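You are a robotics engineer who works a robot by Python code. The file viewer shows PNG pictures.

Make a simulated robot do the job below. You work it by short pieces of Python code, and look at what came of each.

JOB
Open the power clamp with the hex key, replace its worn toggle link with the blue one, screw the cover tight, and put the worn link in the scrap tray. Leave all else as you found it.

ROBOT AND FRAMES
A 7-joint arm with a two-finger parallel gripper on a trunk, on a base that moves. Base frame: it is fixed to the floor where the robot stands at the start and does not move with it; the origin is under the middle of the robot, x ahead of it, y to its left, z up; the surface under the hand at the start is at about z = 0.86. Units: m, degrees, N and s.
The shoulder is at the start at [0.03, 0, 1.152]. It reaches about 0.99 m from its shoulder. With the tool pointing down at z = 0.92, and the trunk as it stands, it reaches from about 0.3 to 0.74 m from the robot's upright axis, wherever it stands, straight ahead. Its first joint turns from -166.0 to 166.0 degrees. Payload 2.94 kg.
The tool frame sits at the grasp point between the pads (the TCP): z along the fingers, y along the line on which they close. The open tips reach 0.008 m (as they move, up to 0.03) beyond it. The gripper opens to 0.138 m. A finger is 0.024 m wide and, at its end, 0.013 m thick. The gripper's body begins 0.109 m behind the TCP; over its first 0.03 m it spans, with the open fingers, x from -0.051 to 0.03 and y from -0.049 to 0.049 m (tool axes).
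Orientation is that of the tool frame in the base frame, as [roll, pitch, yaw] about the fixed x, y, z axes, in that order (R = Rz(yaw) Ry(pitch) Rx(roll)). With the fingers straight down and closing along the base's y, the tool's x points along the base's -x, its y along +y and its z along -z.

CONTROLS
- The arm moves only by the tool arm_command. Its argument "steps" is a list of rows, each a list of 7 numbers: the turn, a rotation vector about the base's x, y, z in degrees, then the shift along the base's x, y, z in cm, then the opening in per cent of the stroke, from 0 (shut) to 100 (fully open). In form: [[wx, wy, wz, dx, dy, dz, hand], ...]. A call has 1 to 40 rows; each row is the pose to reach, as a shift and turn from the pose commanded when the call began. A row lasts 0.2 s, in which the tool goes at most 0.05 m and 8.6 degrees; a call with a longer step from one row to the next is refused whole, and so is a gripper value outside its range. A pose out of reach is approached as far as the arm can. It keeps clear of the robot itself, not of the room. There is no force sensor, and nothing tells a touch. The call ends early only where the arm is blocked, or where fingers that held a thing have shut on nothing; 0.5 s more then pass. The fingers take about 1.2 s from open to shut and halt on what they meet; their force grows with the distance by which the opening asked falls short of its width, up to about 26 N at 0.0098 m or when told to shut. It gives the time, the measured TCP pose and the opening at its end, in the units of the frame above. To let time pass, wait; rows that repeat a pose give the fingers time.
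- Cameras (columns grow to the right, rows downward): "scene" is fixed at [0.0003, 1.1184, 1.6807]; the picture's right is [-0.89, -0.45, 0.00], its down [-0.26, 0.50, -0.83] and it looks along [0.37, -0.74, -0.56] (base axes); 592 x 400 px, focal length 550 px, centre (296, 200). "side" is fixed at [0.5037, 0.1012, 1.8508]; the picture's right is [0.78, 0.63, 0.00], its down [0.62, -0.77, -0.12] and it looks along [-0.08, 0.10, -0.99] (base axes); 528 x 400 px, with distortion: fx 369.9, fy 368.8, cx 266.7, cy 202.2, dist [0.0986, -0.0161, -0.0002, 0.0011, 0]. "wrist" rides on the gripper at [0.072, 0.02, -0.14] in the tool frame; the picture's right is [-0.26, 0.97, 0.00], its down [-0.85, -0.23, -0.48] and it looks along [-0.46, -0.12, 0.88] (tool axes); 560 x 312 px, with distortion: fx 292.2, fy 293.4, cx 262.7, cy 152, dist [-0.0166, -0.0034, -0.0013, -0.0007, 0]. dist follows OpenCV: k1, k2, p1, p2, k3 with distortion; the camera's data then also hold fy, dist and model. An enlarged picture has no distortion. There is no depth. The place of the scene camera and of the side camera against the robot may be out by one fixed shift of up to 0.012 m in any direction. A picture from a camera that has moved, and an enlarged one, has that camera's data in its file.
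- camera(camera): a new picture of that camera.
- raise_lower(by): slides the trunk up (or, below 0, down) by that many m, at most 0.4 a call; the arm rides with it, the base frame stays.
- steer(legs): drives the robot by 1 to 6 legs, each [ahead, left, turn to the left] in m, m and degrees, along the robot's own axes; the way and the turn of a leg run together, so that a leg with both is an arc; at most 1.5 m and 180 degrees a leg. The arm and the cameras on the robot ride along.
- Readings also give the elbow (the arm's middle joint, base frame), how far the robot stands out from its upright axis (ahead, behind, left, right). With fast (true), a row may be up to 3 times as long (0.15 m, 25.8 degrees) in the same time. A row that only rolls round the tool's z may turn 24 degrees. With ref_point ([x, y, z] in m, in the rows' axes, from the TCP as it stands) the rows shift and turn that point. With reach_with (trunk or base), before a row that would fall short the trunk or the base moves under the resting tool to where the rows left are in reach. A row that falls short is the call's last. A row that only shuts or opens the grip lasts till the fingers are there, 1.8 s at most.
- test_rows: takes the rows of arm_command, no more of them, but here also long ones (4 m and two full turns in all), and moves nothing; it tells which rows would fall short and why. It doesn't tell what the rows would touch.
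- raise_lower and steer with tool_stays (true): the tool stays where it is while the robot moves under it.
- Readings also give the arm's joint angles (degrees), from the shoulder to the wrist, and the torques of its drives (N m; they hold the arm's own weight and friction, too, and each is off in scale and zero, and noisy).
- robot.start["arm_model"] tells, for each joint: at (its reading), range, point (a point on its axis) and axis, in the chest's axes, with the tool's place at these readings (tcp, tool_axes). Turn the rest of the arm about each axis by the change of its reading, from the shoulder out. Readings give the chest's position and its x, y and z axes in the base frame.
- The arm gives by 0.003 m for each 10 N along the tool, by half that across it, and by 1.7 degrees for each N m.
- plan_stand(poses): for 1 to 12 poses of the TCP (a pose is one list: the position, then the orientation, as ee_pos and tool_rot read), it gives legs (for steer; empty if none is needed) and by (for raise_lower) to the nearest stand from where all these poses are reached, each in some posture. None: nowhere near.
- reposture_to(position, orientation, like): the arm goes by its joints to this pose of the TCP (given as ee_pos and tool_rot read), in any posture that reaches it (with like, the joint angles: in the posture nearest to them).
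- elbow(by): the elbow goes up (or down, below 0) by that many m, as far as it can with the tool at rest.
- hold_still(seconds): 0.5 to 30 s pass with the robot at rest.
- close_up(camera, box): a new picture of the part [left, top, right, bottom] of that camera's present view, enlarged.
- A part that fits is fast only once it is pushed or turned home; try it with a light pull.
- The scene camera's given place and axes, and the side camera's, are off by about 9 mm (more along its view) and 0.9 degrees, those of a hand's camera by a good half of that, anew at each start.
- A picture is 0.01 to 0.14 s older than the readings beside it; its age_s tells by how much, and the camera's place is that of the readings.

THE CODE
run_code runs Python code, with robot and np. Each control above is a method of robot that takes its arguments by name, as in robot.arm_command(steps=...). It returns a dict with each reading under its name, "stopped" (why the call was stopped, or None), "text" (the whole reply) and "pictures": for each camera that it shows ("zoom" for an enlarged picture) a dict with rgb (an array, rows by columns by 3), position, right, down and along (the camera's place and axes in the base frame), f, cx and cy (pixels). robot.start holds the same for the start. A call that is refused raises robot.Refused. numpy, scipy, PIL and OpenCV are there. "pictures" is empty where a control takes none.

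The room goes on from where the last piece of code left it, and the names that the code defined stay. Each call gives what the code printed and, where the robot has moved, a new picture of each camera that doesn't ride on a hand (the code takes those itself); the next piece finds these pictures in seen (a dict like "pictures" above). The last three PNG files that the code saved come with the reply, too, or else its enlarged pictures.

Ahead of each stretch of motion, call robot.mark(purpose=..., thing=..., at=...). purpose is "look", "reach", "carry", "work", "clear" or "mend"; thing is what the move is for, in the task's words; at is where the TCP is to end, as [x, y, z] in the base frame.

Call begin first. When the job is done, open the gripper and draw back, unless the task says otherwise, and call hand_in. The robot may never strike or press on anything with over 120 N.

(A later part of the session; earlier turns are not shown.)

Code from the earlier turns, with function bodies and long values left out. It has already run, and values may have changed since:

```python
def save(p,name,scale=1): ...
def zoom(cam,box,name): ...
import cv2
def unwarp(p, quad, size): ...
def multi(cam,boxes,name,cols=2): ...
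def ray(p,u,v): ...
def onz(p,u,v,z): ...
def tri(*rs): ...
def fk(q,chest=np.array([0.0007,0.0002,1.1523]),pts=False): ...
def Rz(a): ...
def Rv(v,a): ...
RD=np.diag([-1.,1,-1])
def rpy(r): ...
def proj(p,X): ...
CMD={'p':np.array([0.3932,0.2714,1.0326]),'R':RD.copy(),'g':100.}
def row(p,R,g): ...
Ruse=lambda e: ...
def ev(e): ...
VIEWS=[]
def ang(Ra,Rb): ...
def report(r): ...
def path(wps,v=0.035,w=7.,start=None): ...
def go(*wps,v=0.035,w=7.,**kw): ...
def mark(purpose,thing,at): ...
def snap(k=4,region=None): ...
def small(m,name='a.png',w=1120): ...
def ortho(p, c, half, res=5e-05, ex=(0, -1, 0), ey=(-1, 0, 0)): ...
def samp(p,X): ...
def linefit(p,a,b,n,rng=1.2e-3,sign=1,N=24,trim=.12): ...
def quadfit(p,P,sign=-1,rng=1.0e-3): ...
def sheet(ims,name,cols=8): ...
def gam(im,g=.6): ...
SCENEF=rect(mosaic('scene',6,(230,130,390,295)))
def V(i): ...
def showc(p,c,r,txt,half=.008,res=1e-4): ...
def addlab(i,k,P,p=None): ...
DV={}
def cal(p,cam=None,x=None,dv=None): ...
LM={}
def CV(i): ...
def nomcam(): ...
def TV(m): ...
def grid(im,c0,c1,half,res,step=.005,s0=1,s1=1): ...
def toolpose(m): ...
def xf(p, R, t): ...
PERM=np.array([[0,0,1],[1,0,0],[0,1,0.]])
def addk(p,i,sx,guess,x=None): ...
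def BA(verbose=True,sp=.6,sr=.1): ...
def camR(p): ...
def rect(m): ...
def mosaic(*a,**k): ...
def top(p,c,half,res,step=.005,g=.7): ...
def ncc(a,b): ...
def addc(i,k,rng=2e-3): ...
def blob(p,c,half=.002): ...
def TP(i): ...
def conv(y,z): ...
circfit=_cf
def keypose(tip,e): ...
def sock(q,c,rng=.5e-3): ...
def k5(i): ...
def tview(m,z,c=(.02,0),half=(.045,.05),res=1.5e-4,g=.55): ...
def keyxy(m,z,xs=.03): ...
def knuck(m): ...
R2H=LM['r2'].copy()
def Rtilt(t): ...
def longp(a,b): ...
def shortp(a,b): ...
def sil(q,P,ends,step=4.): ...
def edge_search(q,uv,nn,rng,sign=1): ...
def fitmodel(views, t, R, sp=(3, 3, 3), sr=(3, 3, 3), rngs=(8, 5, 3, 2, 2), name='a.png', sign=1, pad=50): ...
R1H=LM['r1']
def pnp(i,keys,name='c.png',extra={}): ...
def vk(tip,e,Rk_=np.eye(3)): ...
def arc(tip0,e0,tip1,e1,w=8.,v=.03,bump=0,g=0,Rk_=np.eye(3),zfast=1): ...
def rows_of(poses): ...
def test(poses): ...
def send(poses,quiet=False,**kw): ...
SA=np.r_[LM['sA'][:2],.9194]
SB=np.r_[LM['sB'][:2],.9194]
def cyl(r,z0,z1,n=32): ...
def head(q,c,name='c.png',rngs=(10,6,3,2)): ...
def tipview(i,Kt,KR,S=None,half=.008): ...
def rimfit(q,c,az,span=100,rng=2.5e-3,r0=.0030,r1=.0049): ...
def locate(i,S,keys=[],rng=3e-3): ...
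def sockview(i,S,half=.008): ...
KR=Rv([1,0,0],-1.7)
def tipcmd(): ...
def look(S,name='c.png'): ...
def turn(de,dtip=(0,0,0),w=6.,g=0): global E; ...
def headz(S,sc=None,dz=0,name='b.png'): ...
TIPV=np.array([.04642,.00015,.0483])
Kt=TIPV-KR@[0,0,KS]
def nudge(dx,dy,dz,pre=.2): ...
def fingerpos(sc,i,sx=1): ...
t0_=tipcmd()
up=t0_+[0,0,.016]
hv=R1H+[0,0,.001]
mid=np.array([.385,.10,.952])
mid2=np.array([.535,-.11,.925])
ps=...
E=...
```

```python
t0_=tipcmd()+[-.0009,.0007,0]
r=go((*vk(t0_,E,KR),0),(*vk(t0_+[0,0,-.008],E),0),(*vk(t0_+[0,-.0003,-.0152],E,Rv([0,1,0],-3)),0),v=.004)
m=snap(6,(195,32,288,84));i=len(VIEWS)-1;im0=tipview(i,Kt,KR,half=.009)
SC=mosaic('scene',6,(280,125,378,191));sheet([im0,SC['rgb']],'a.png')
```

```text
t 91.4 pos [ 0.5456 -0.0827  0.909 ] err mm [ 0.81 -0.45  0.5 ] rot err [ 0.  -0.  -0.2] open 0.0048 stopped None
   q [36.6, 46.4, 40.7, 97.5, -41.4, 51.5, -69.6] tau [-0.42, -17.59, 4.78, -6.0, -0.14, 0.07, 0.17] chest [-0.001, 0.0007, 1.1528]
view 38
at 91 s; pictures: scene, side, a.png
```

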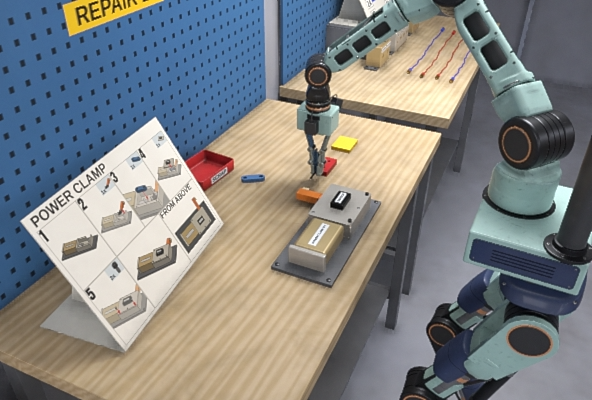

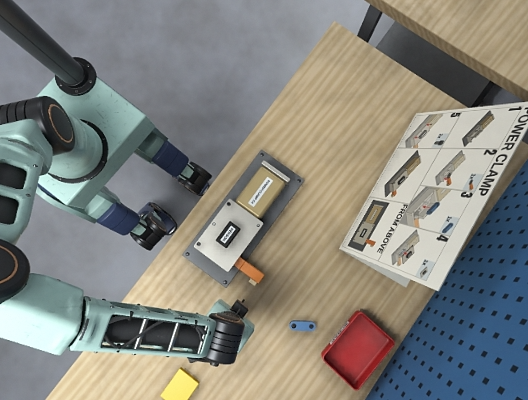

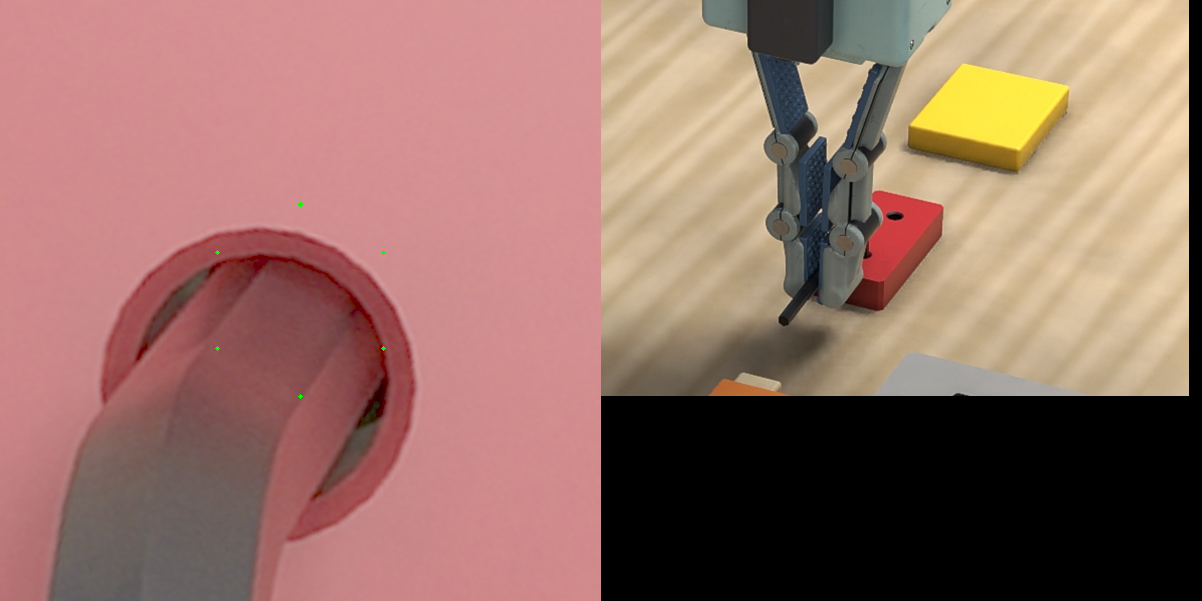

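```python
def RE(e): return Rz(e+180)@RD
def line(p1,e1,g=None,v=.035,w=8.3,p0=None,e0=None,g0=None,bump=0):
    p0=CMD['p'] if p0 is None else np.array(p0);e0=E if e0 is None else e0;g0=CMD['g'] if g0 is None else g0;g=g0 if g is None else g;p1=np.array(p1,float)
    n=max(1,int(np.ceil(max(abs(e1-e0)/w,np.linalg.norm(p1-p0)/v)-1e-6)))
    return [(p0+(p1-p0)*s+[0,0,bump*np.sin(np.pi*s)],RE(e0+(e1-e0)*s),g0+(g-g0)*s) for s in np.linspace(0,1,n+1)[1:]]
def chain(*legs):
    p,e,g=CMD['p'],E,CMD['g'];o=[]
    for l in legs:
        kw=l[3] if len(l)>3 else {};o+=line(l[0],l[1],l[2],p0=p,e0=e,g0=g,**kw);p,e,g=o[-1][0],l[1],o[-1][2]
    return o
mark('clear','hex key',CMD['p']+[0,0,.03]);r=go((None,None,14))
mark('reach','first cover screw',[*SB[:2],.941])
ps=chain((CMD['p']+[0,0,.022],272.3,14,dict(v=.012)),([.52,-.072,.955],245,14,dict(w=14)),([*SB[:2],.958],42,14,dict(w=15,bump=.012)),([*SB[:2],.949],32,14,dict(w=5)))
if test(ps):
    r=send(ps,fast=True);E=32;m=snap();i=len(VIEWS)-1;small(m,'b.png');t,R=locate(i,SB+[0,0,.0007]);print('screw in tool',R.T@(SB+[0,0,.0007]-t)*1e3)
    sheet([sockview(i,SB+[0,0,.0007]),headz(SB)],'a.png')
```

```text
t 92.2 pos [ 0.5456 -0.0828  0.9089] err mm [ 0.81 -0.55  0.4 ] rot err [ 0.  -0.  -0.2] open 0.0198 stopped None
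   q [36.6, 46.4, 40.7, 97.5, -41.4, 51.5, -69.6] tau [-0.93, -17.59, 4.83, -6.37, -0.11, 0.08, 0.12] chest [-0.001, 0.0006, 1.1528]
every row is in reach
t 96.7 pos [ 0.3702 -0.0009  0.9487] err mm [-0.63 -0.75 -0.3 ] rot err [-0.22 -0.02 -0.2 ] open 0.0198 stopped None
   q [0.6, 13.6, 0.8, 132.9, -0.7, 33.4, 148.9] tau [-1.06, -9.58, 0.52, -6.25, -0.11, 0.14, 0.2] chest [-0.0011, 0.0006, 1.1529]
view 39
pnp [-0.9   0.16  0.4   0.    0.01  0.  ] max px 0.02  tool-cmd [-0.29 -0.37 -0.65]
screw in tool [ 0.4913 -0.239  28.2526]
at 97 s; pictures: scene, side, b.png, a.png
```

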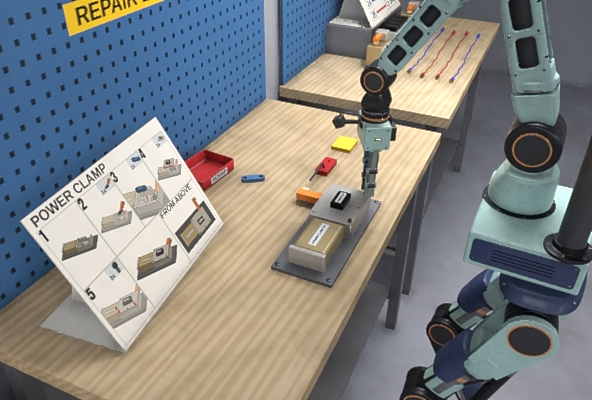

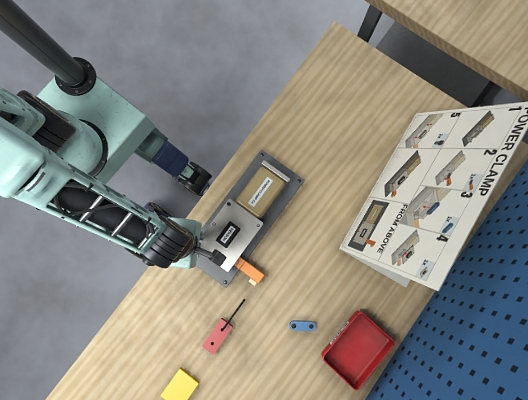

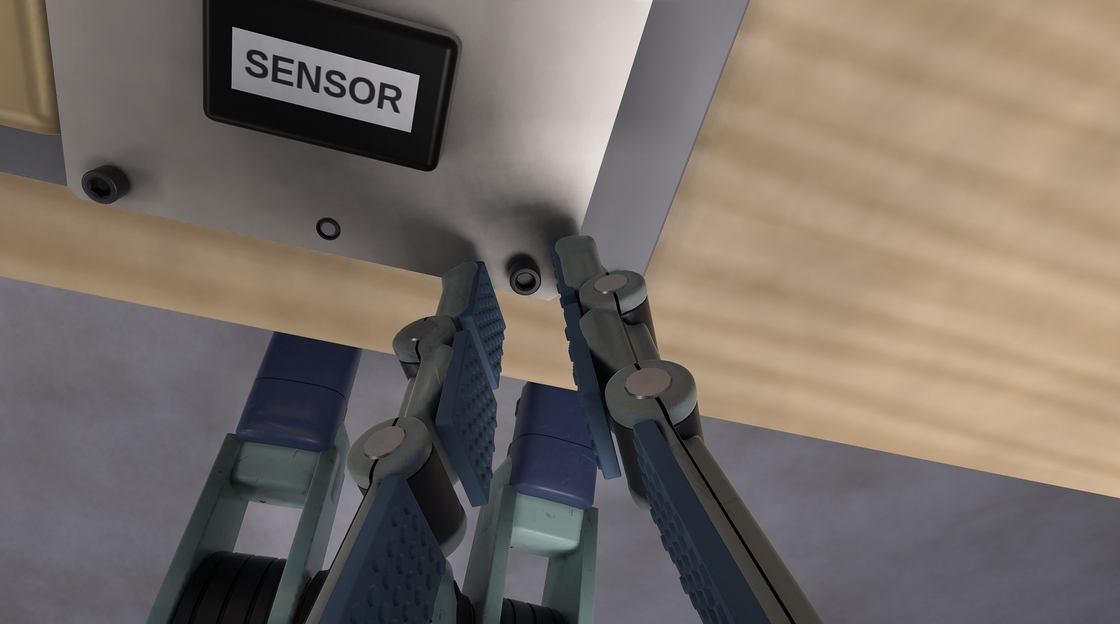

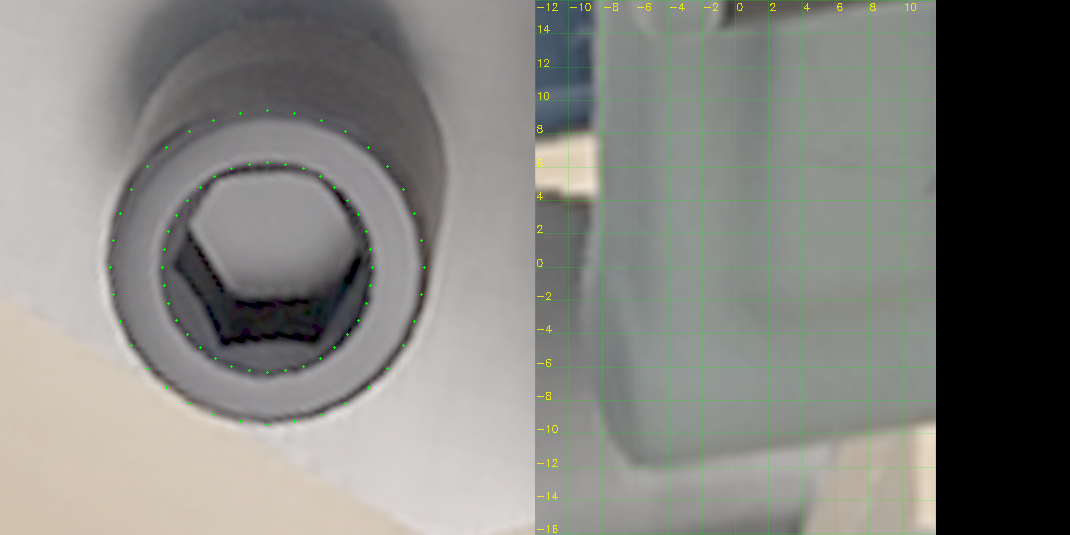

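```python
t,R=locate(i,SB+[0,0,.0007],['S','d1']);off=t-CMD['p'];print('screw in tool',R.T@(SB+[0,0,.0007]-t)*1e3)
PB=np.array([*SB[:2],.9412])-off
r=go((PB,None,None),v=.004);mark('work','first cover screw',PB);r=go((None,None,3))
def sv(z=.0212):
    m=snap(6,(212,105,305,157));return gam(ortho(TV(m),[0,0,z],.009,4e-5,(0,1,0),(-1,0,0)),.42)
a=sv()
r=send(line(PB,92,w=15));E=92;b=sv();sheet([a,b],'a.png')
```

```text
pnp [-0.95  0.16  0.51  0.02 -0.16 -0.08] max px 0.54  tool-cmd [-0.33 -0.38 -0.53]
screw in tool [ 0.4562 -0.255  28.3679]
t 97.3 pos [ 0.3697 -0.0011  0.9414] err mm [-1.46 -1.33 -0.33] rot err [-0.22 -0.02 -0.1 ] open 0.0198 stopped None
   q [0.6, 14.7, 0.7, 133.1, -0.7, 32.1, 148.8] tau [-0.82, -9.44, -0.15, -5.45, 0.05, -0.1, 0.12] chest [-0.001, 0.0006, 1.153]
t 98.1 pos [ 0.3696 -0.001   0.9413] err mm [-1.56 -1.23 -0.43] rot err [-0.17 -0.11 -0.1 ] open 0.0097 stopped None
   q [0.6, 14.7, 0.7, 133.1, -0.6, 32.1, 148.7] tau [-0.86, -10.51, -0.09, -5.8, -0.08, 0.02, 0.2] chest [-0.001, 0.0006, 1.1529]
view 40
t 99.3 pos [ 0.3702 -0.0015  0.9415] err mm [-0.96 -1.73 -0.23] rot err [0.2  0.11 0.1 ] open 0.0097 stopped None
   q [10.9, 15.1, 11.5, 132.9, -5.2, 32.5, 92.4] tau [-0.75, -9.98, 0.92, -6.06, 0.21, -0.02, 0.15] chest [-0.0009, 0.0005, 1.1529]
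view 41
at 99 s; pictures: scene, side, a.png
```

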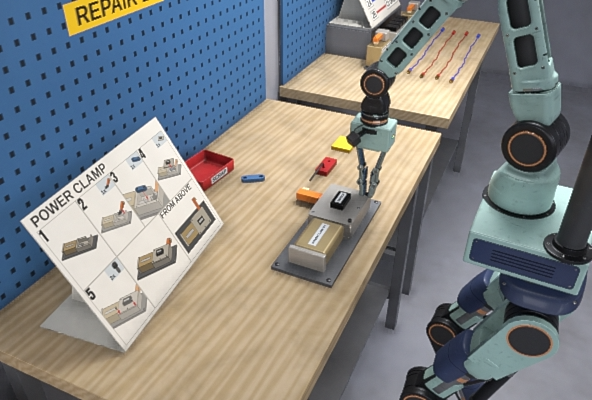

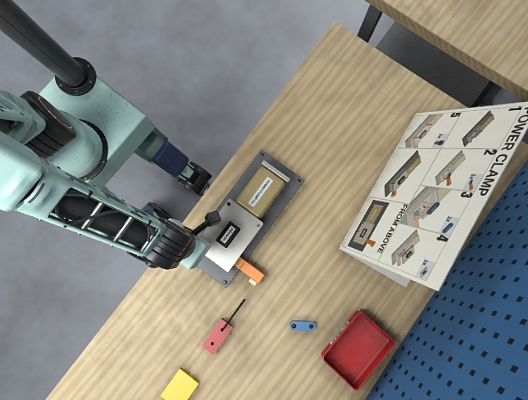

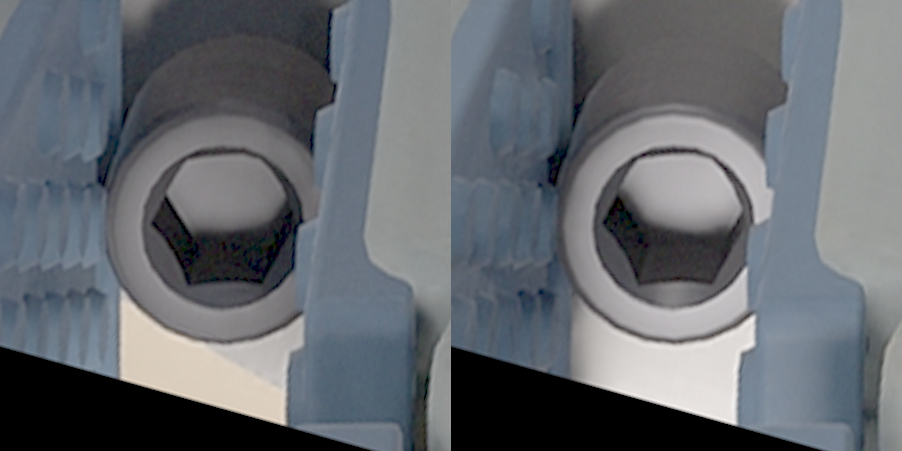

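```python
r=send(line(PB,342,w=21));E=342;c_=sv();sheet([b,c_],'a.png')
```

```text
t 102.2 pos [ 0.3695 -0.0003  0.9442] err mm [-1.66 -0.53  2.47] rot err [-0.16  0.16  0.3 ] open 0.0097 stopped None
   q [58.4, 32.1, 68.2, 132.8, -45.5, 44.3, -119.9] tau [-1.37, -8.6, 4.2, -5.57, -0.25, -0.71, 0.14] chest [-0.0007, 0.0008, 1.1524]
view 42
at 102 s; pictures: scene, side, a.png
```

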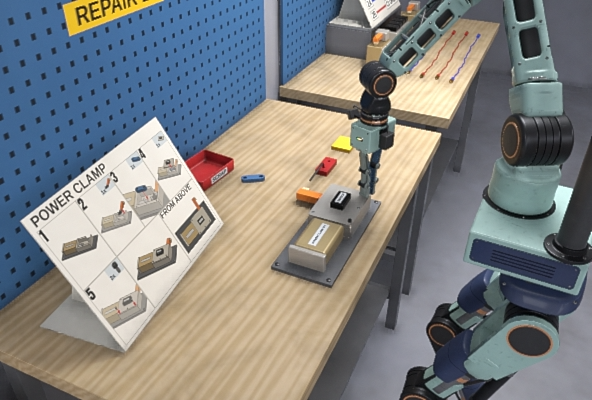

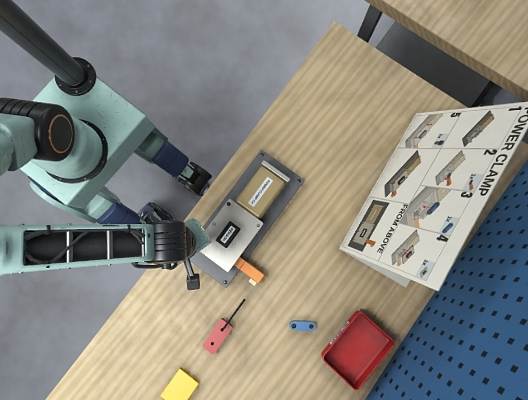

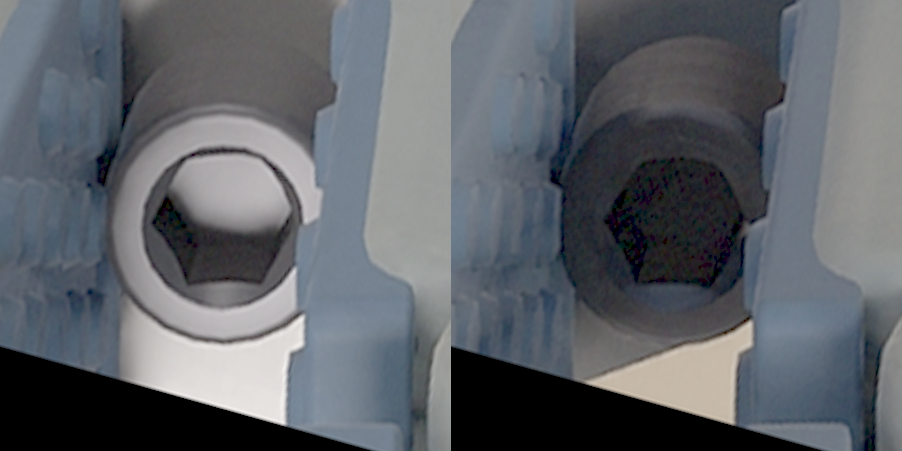

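```python
r=go((PB+[0,0,.003],None,None),v=.0015)
m=snap();i=len(VIEWS)-1;small(m,'b.png')
LM['A1']=SA+[0,0,.0006]
def pnpA(i,keys=['d1'],k='A1'):
    DV.pop(i,None);q=CV(i);c=rimfit(q,LM[k],0,span=176,rng=3e-3);return pnp(i,keys,extra={k:proj(q,c)})
t,R=pnpA(i);print(t)
```

```text
t 102.7 pos [ 0.3695 -0.0003  0.9442] err mm [-1.66 -0.53 -0.53] rot err [-0.16  0.16  0.1 ] open 0.0097 stopped None
   q [58.8, 31.9, 68.4, 132.9, -45.2, 44.1, -119.9] tau [-0.5, -10.39, 5.55, -6.63, -0.04, 0.03, 0.1] chest [0.0001, -0.0004, 1.1513]
view 43
pnp [-0.89  1.   -0.37 -0.06  0.01  0.  ] max px 0.12  tool-cmd [-0.31 -0.24 -2.99]
[ 0.3708 -0.      0.9417]
at 103 s; pictures: scene, side, b.png, c.png
```

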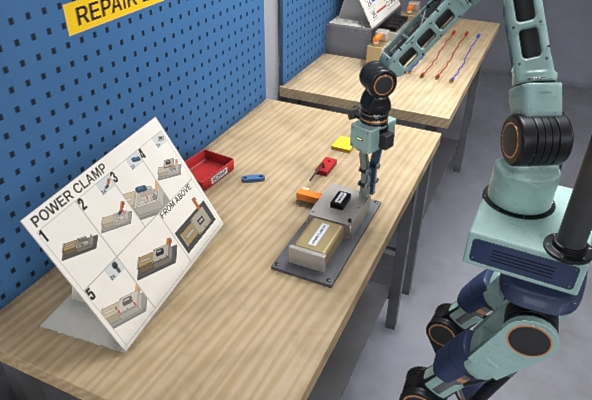

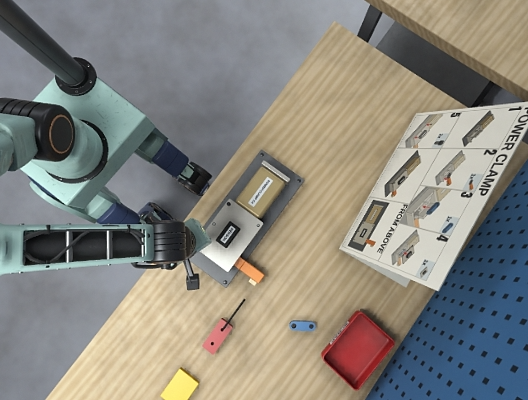

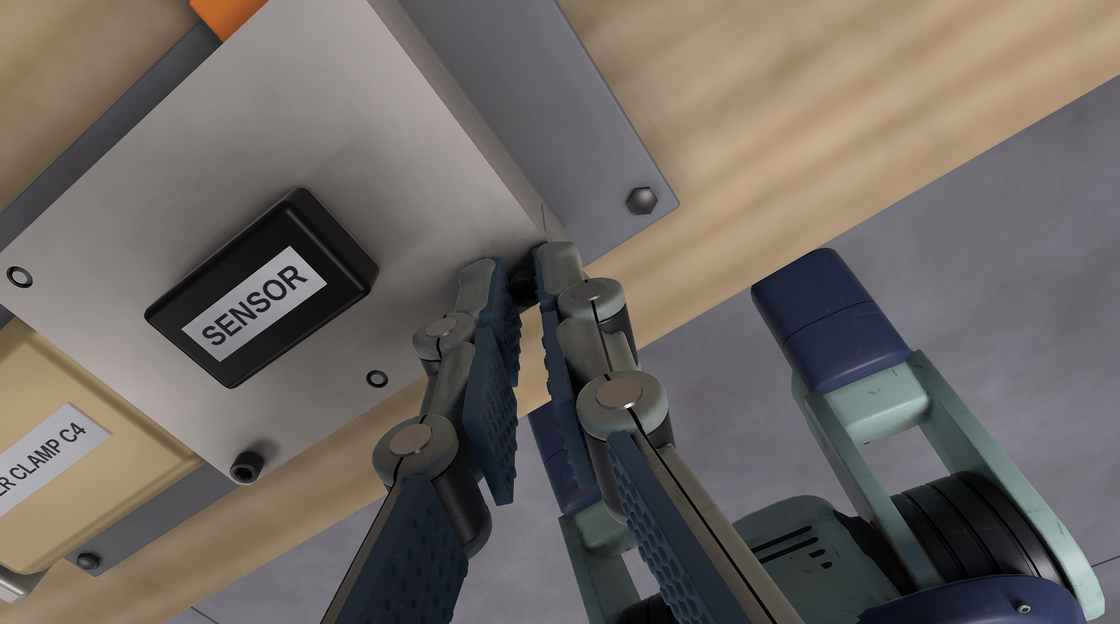

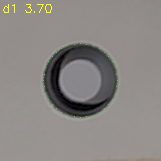

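```python
TURN={'B':607.,'A':236.}
def spin_out(k,P0,h0,e0,e1,keys,region=None,bias=.0018):
    global E
    P=P0+[0,0,TURN[k]/360*1e-3-h0]
    if E!=e0:
        go((P,None,12),quiet=True);send(line(P,e0,w=23.5),quiet=True);E=e0
    go((P,None,3),quiet=True)
    r=send(line(P+[0,0,(e1-e0)/360*1e-3+bias],e1,w=22),fast=True);E=e1;TURN[k]+=e1-e0
    m=snap(4,region);i=len(VIEWS)-1;t,R=pnp(i,keys,None);print(k,'turns',TURN[k]/360,'z',t[2])
    return gam(ortho(TV(m),[0,0,.0212],.009,4e-5,(0,1,0),(-1,0,0)),.42),(t-CMD['p'])[2]
im,dz=spin_out('B',PB,.0008,22,346,['S','d1'],(60,80,310,220));sheet([c_,im],'a.png')
```

```text
t 111.0 pos [ 0.3712 -0.0015  0.9456] err mm [ 0.04 -1.73  0.28] rot err [-0.1   0.02  0.3 ] open 0.0088 stopped None
   q [59.4, 32.4, 69.1, 132.8, -45.6, 44.6, -123.9] tau [-0.35, -8.14, 4.55, -5.62, -0.03, 0.0, 0.11] chest [-0.0007, 0.0011, 1.1515]
view 44
pnp [ 0.05  0.92 -0.4  -0.14 -0.13 -0.07] max px 0.41  tool-cmd [ 0.13 -0.51 -1.09]
B turns 2.5861111111111112 z 0.9442299039992137
at 111 s; pictures: scene, side, a.png
```

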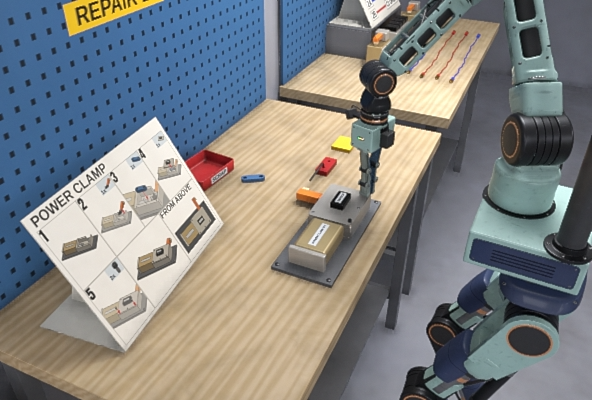

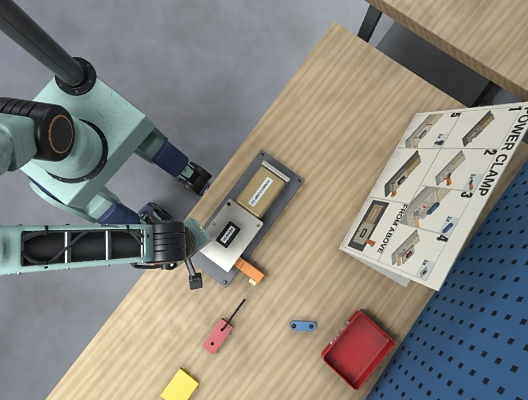

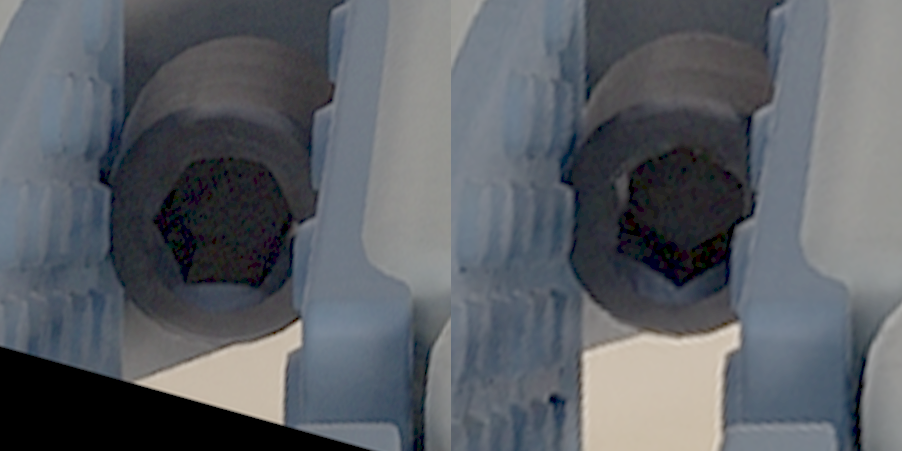

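```python
mark('carry','first cover screw',[*R2H[:2],.905])
r=go((CMD['p']+[0,0,.003],None,None),v=.0015)
m=snap(4,(60,80,310,220));i=len(VIEWS)-1;t,R=pnp(i,['S','d1'],None);print(t)
im2=gam(ortho(TV(m),[0,0,.0212],.009,4e-5,(0,1,0),(-1,0,0)),.42);sheet([im,im2],'a.png')
```

```text
t 111.8 pos [ 0.3719 -0.0003  0.949 ] err mm [ 0.74 -0.53  0.68] rot err [-0.07  0.12  0.2 ] open 0.0044 stopped None
   q [59.9, 32.0, 69.9, 132.6, -44.9, 45.0, -124.3] tau [-0.4, -8.08, 4.55, -5.48, 0.06, -0.03, 0.1] chest [-0.0007, 0.0011, 1.1515]
view 45
pnp [-1.48  1.27  0.11 -0.02 -0.16 -0.01] max px 0.35  tool-cmd [ 0.66  0.22 -0.61]
[0.3718 0.0004 0.9477]
at 112 s; pictures: scene, side, a.png
```

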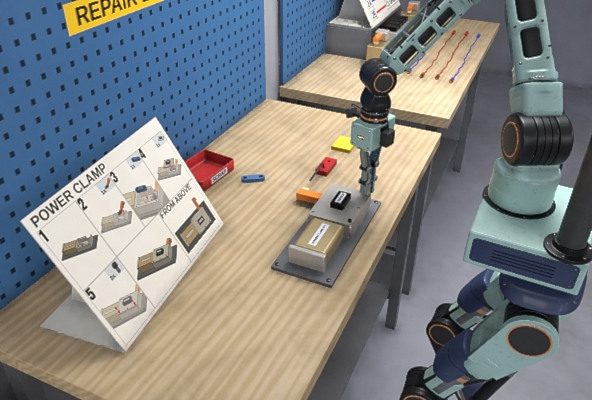

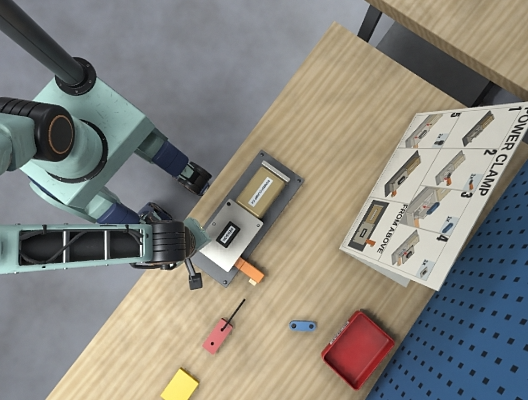

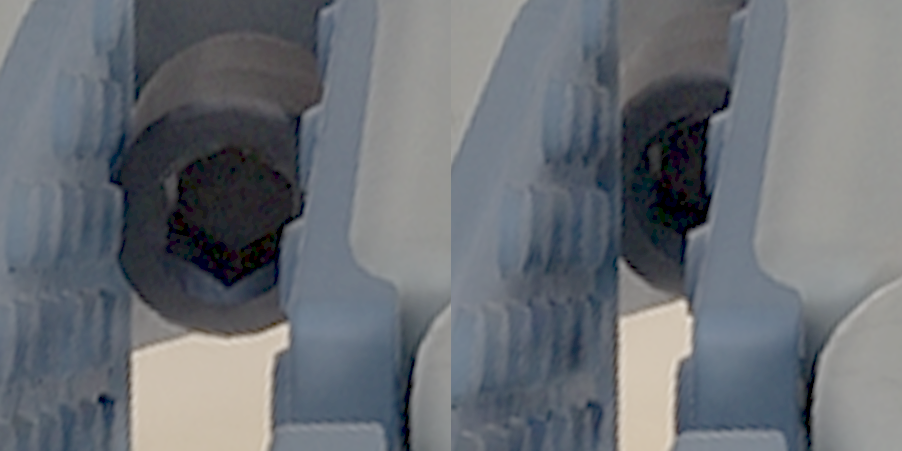

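```python
mark('work','first cover screw',PB)
go((None,None,13),quiet=True)
m=snap(4,(60,80,310,220));i1=len(VIEWS)-1;t,R=pnp(i1,['S','d1'],None)
r=send(line(PB+[0,0,.0010],22,w=23.5),fast=True);E=22
m=snap(4,(40,0,310,200));i=len(VIEWS)-1;t,R=pnp(i,['S','d1'],None)
S_=SB+[0,0,.0025];rs=[]
for j in(i1,i):
    q=CV(j);c=rimfit(q,S_,0,span=176);rs.append((q['position'],(c-q['position'])/np.linalg.norm(c-q['position'])));print((c-S_)*1e3)
X,e_=tri(*rs);print('head top - tight position',(X-SB)*1e3,e_)
sheet([sockview(i1,X),sockview(i,X)],'a.png')
```

```text
view 46
pnp [-1.7   0.94  0.45 -0.06 -0.13 -0.01] max px 0.37  tool-cmd [ 0.4  -0.3   0.18]
t 115.5 pos [ 0.3699 -0.0002  0.9435] err mm [-1.26 -0.43  0.77] rot err [-0.19 -0.07 -0.2 ] open 0.0176 stopped None
   q [-2.5, 14.5, -2.5, 133.1, 0.9, 32.3, 157.5] tau [-0.76, -10.69, -0.1, -5.57, -0.11, -0.09, 0.17] chest [-0.0008, 0.0011, 1.151]
view 47
pnp [-0.8   1.32 -0.09 -0.03 -0.19 -0.05] max px 0.43  tool-cmd [-0.51  0.67 -0.33]
[ 0.121  -0.0743  0.    ]
[-0.0845 -0.1014  0.    ]
head top - tight position [ 0.1192 -0.0974  2.7084] [np.float64(0.09), np.float64(0.09)]
at 116 s; pictures: scene, side, a.png
```

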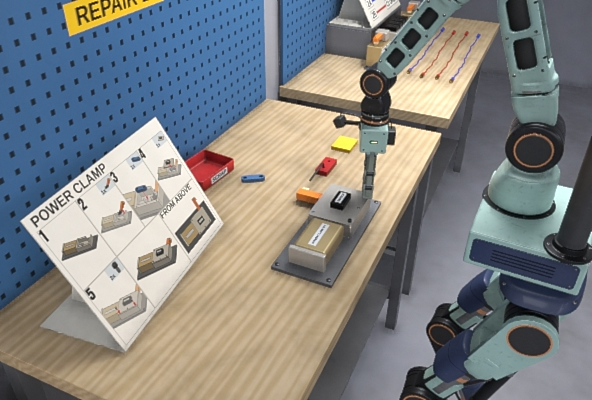

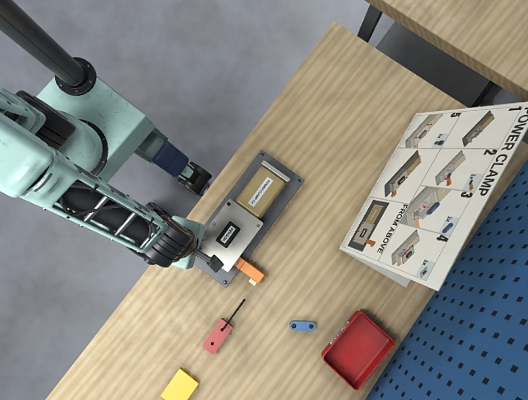

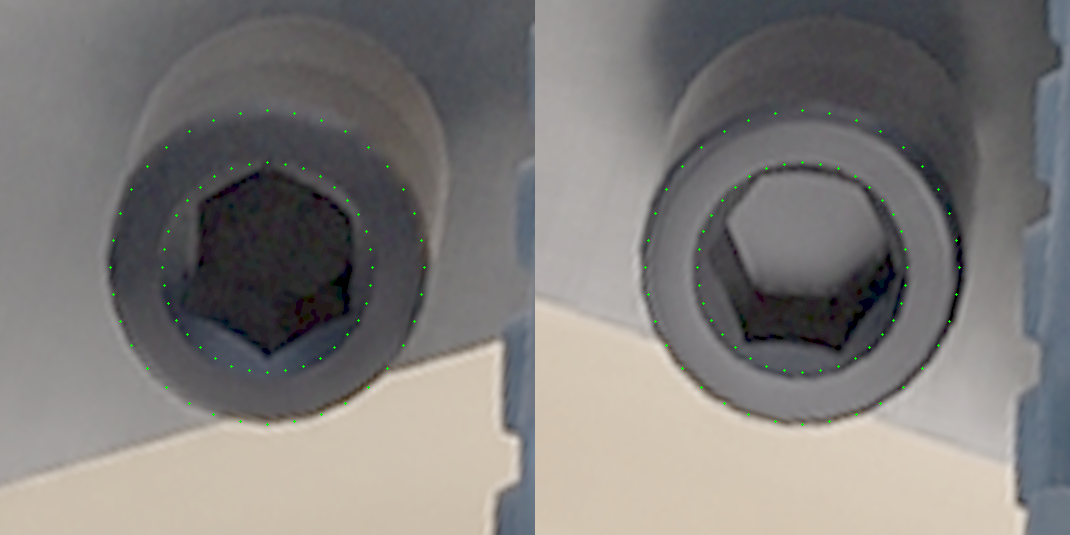

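```python
def screw_h(i,S,h):
    q=CV(i);R=TP(i)[1];az=np.degrees(np.arctan2(R[1,0],R[0,0]));c=rimfit(q,S+[0,0,h],az+100,span=115,rng=2e-3)
    d=(c-q['position']);X,e_=tri((q['position'],d/np.linalg.norm(d)),(S,np.array([0,0,1.])));return (X-S)[2],c,e_
def spin_out(k,S,Pxy,e0,e1,keys,region=None,bias=.0014,g=2,depth=.0185):
    global E
    h=TURN[k]/360*1e-3;P=np.array([*Pxy,max(.9415,S[2]+h+depth+.0004)])
    if E!=e0:
        go((None,None,12),quiet=True);send(line(P,e0,w=23.5),quiet=True,fast=True);E=e0
    elif np.linalg.norm(P-CMD['p'])>3e-4: go((P,None,None),quiet=True)
    go((None,None,g),quiet=True)
    r=send(line(P+[0,0,(e1-e0)/360*1e-3+bias],e1,w=22),fast=True);E=e1;TURN[k]+=e1-e0
    m=snap(4,region);i=len(VIEWS)-1;t,R=pnp(i,keys,None);h,c,e_=screw_h(i,S,TURN[k]/360*1e-3)
    print(k,'turns',round(TURN[k]/360,2),'height mm',round(h*1e3,2),e_,'head in tool',np.round(R.T@(S+[0,0,h]-t)*1e3,2))
    return sockview(i,c),h*1e3-TURN[k]/360
im,dz=spin_out('B',SB,[.3708,0],22,346,['S','d1'],(60,80,310,220));sheet([im],'a.png')
```

```text
t 120.2 pos [ 0.3703 -0.0005  0.9425] err mm [-0.5 -0.5 -1.3] rot err [-0.22 -0.05  0.1 ] open 0.0098 stopped None
   q [59.7, 33.1, 69.7, 133.2, -47.2, 44.8, -122.1] tau [-1.06, -8.57, 5.0, -6.52, 0.02, -0.09, 0.14] chest [-0.0005, 0.0012, 1.1511]
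view 48
pnp [ 0.7   0.73 -0.41 -0.16 -0.14 -0.06] max px 0.44  tool-cmd [-0.01 -0.12 -1.67]
B turns 3.49 height mm 3.1 [np.float64(0.02), np.float64(0.02)] head in tool [-0.05 -0.07 19.63]
at 120 s; pictures: scene, side, a.png
```

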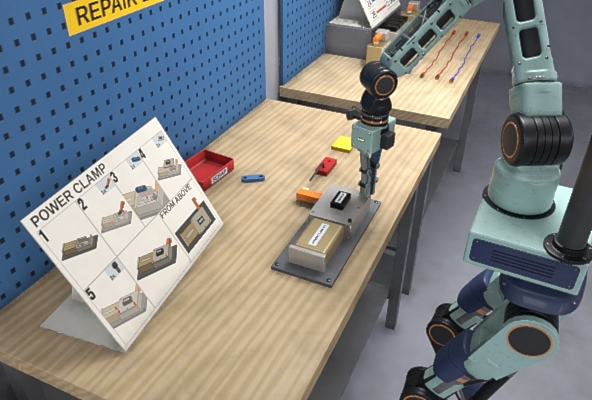

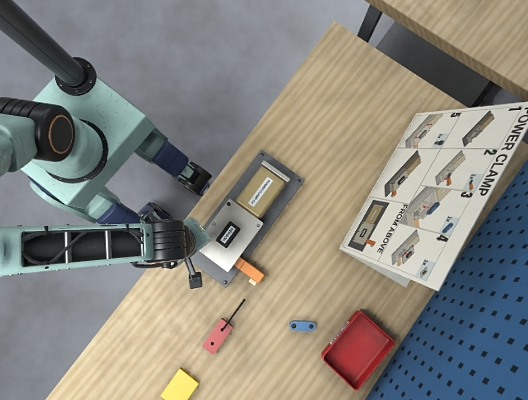

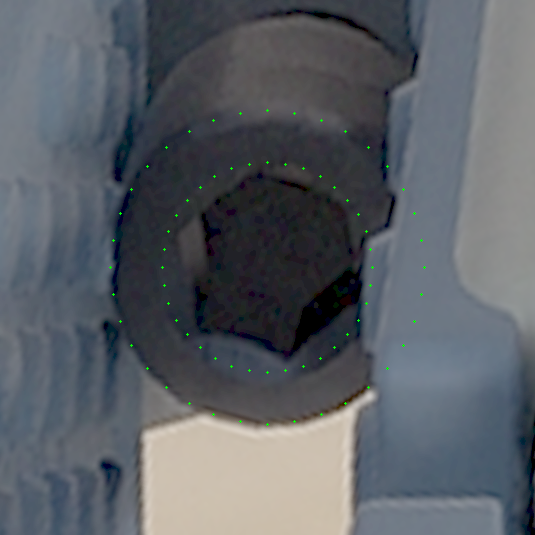

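```python
im,dz=spin_out('B',SB,[.3708,0],22,346,['S','d1'],(60,80,310,220));sheet([im,headz(SB+[0,0,.004])],'a.png')
```

```text
t 128.5 pos [ 0.3708 -0.0002  0.9435] err mm [ 0.   -0.2  -0.59] rot err [-0.02 -0.1  -0.1 ] open 0.0099 stopped None
   q [59.4, 32.7, 69.1, 133.0, -46.0, 44.4, -123.2] tau [-0.17, -10.41, 5.82, -6.66, -0.06, 0.17, 0.12] chest [-0.0004, 0.001, 1.1511]
view 49
pnp [-0.13 -0.34 -0.5  -0.18 -0.13 -0.04] max px 0.45  tool-cmd [ 0.28 -0.26 -1.89]
B turns 4.39 height mm 3.91 [np.float64(0.05), np.float64(0.05)] head in tool [-0.27 -0.04 18.89]
at 129 s; pictures: scene, side, a.png
```

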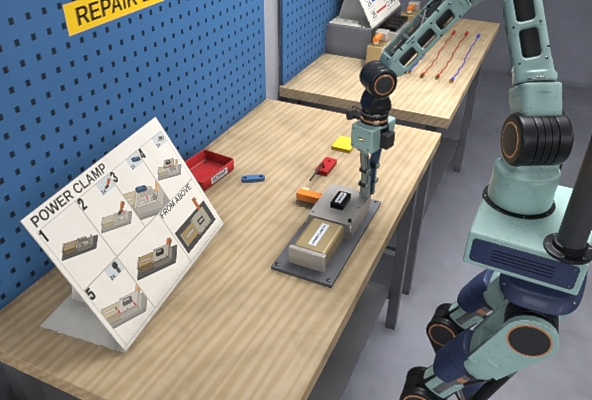

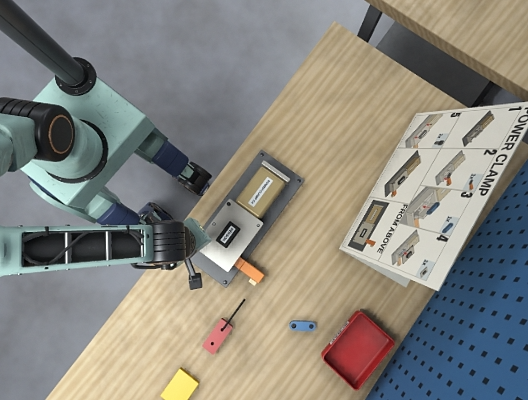

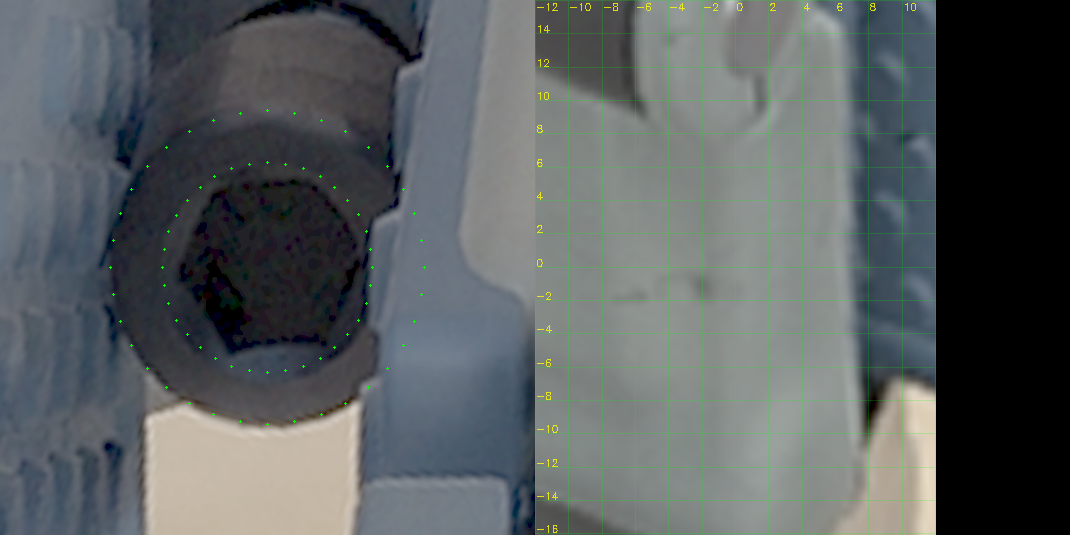

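```python
im,dz=spin_out('B',SB,[.3707,0],22,346,['S','d1'],(60,80,310,220));sheet([im],'a.png')
```

```text
t 137.5 pos [0.3698 0.     0.9475] err mm [-0.9   0.    2.51] rot err [-0.12 -0.07 -0.  ] open 0.0102 stopped None
   q [59.9, 32.4, 69.7, 133.1, -45.9, 44.5, -123.4] tau [-0.46, -7.58, 4.11, -5.61, 0.08, 0.02, 0.16] chest [-0.0008, 0.0012, 1.1517]
view 50
pnp [-0.75  0.68  0.12 -0.12 -0.09  0.01] max px 0.47  tool-cmd [-0.1  -0.2   0.14]
B turns 5.29 height mm 7.32 [np.float64(0.02), np.float64(0.02)] head in tool [ 0.14 -0.13 18.41]
at 137 s; pictures: scene, side, a.png
```

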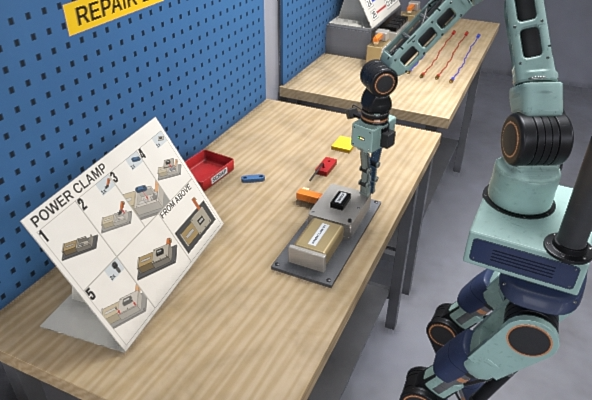

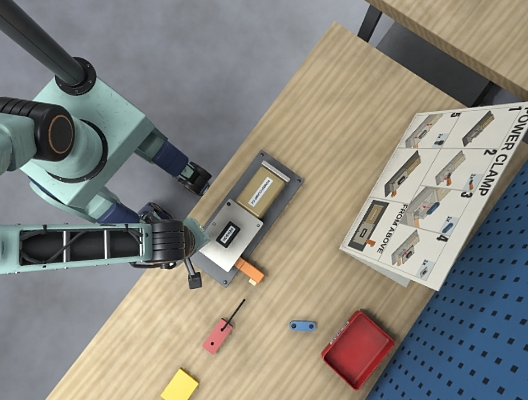

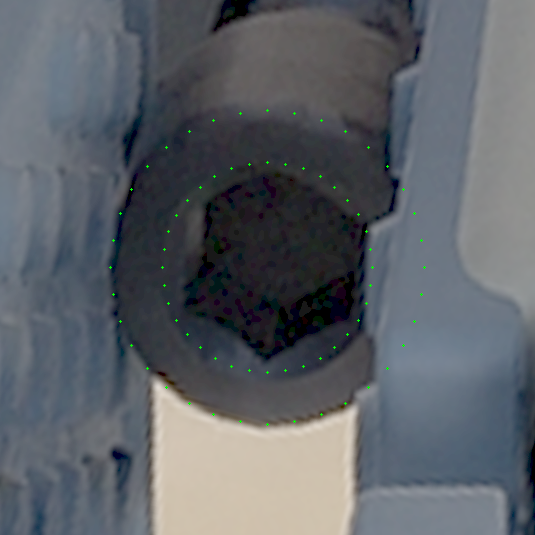

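```python
mark('carry','first cover screw',[*R2H[:2],.902])
r=go((CMD['p']+[0,0,.012],None,None),v=.003)
m=snap(4,(60,60,310,220));i=len(VIEWS)-1;t,R=pnp(i,['S','d1'],None);print(t)
SC=mosaic('scene',6,(320,150,418,216))
def scr(m): return grid(gam(ortho(TV(m),[0,0,.03],(.012,.025),6e-5,(0,1,0),(0,0,-1)),.42),0,.03,(.012,.025),6e-5,.005,1,-1)
sheet([gam(cv2.resize(m['rgb'][200:420,700:920],None,fx=2.5,fy=2.5,interpolation=cv2.INTER_CUBIC),.45),SC['rgb']],'a.png')
```

```text
t 138.5 pos [ 0.3693 -0.0001  0.9568] err mm [-1.4  -0.1  -0.19] rot err [-0.12 -0.07 -0.1 ] open 0.0102 stopped None
   q [62.0, 31.3, 72.1, 132.7, -43.8, 45.8, -125.0] tau [-0.97, -7.31, 3.91, -5.86, -0.02, 0.11, 0.15] chest [-0.0008, 0.001, 1.1517]
view 51
pnp [-0.19 -0.49 -0.59 -0.15 -0.06  0.02] max px 0.3  tool-cmd [-0.55 -0.37 -0.89]
[ 0.3702 -0.0004  0.9561]
at 139 s; pictures: scene, side, a.png
```

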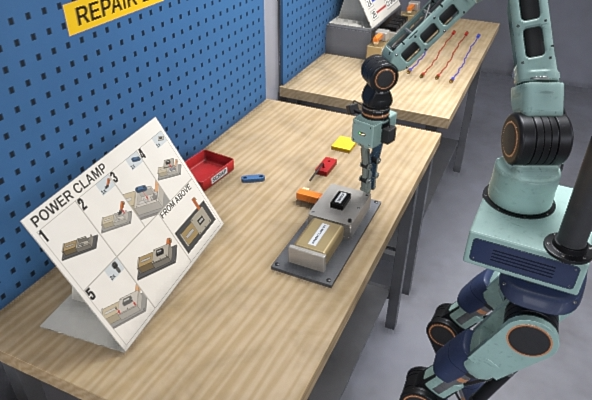

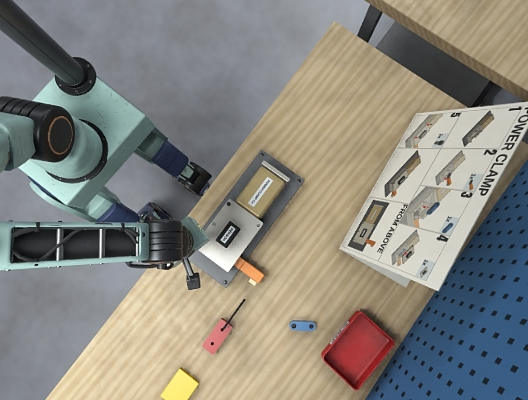

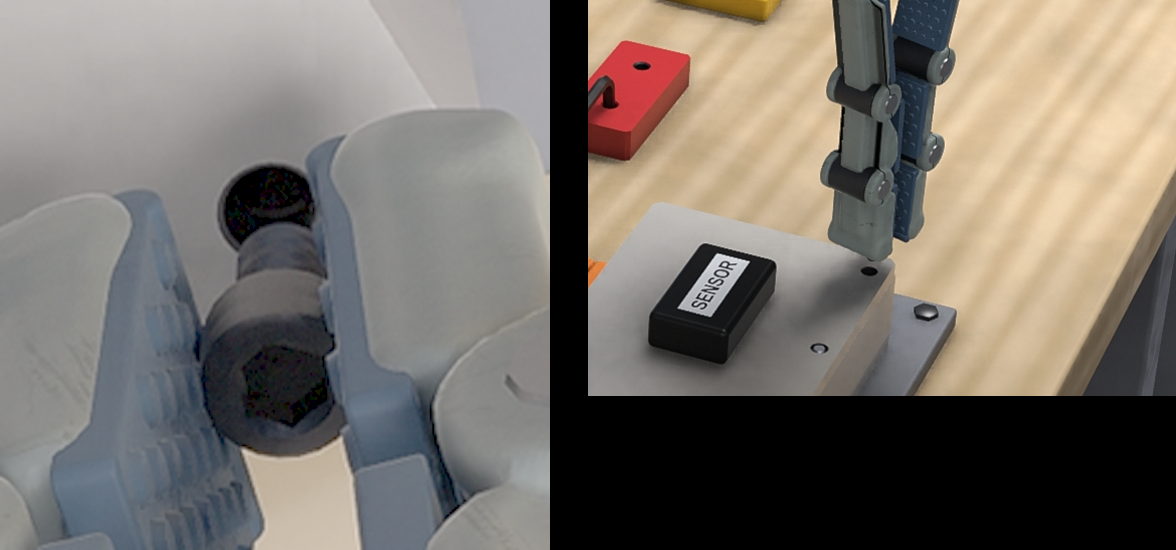

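```python
ps=chain(([.385,-.02,.962],338,2),([.54,-.168,.928],275,2,dict(v=.03,bump=.008)),([*R2H[:2],.9135],272.3,2,dict(v=.008)))
if test(ps):
    r=send(ps);E=272.3
    m=snap();i=len(VIEWS)-1;small(m,'b.png')
    SC=mosaic('scene',6,(280,120,378,186))
    def crop(m,k=2.5):
        u,v=proj(TV(m),np.array([0,0,.027])).astype(int);h=int(110*m['f']/1169);return gam(cv2.resize(m['rgb'][max(0,v-h):v+h,u-h:u+h],None,fx=275/h,fy=275/h,interpolation=cv2.INTER_CUBIC),.45)
    sheet([crop(m),SC['rgb']],'a.png')
```

```text
every row is in reach
t 141.4 pos [ 0.5497 -0.172   0.9124] err mm [ 0.58 -0.47 -1.1 ] rot err [-0.4  -0.02  0.1 ] open 0.0102 stopped None
   q [45.3, 49.2, 40.5, 90.8, -37.8, 54.3, -84.2] tau [-0.77, -18.65, 4.82, -6.47, -0.17, -0.06, 0.11] chest [-0.0008, 0.001, 1.1517]
view 52
at 141 s; pictures: scene, side, b.png, a.png
```

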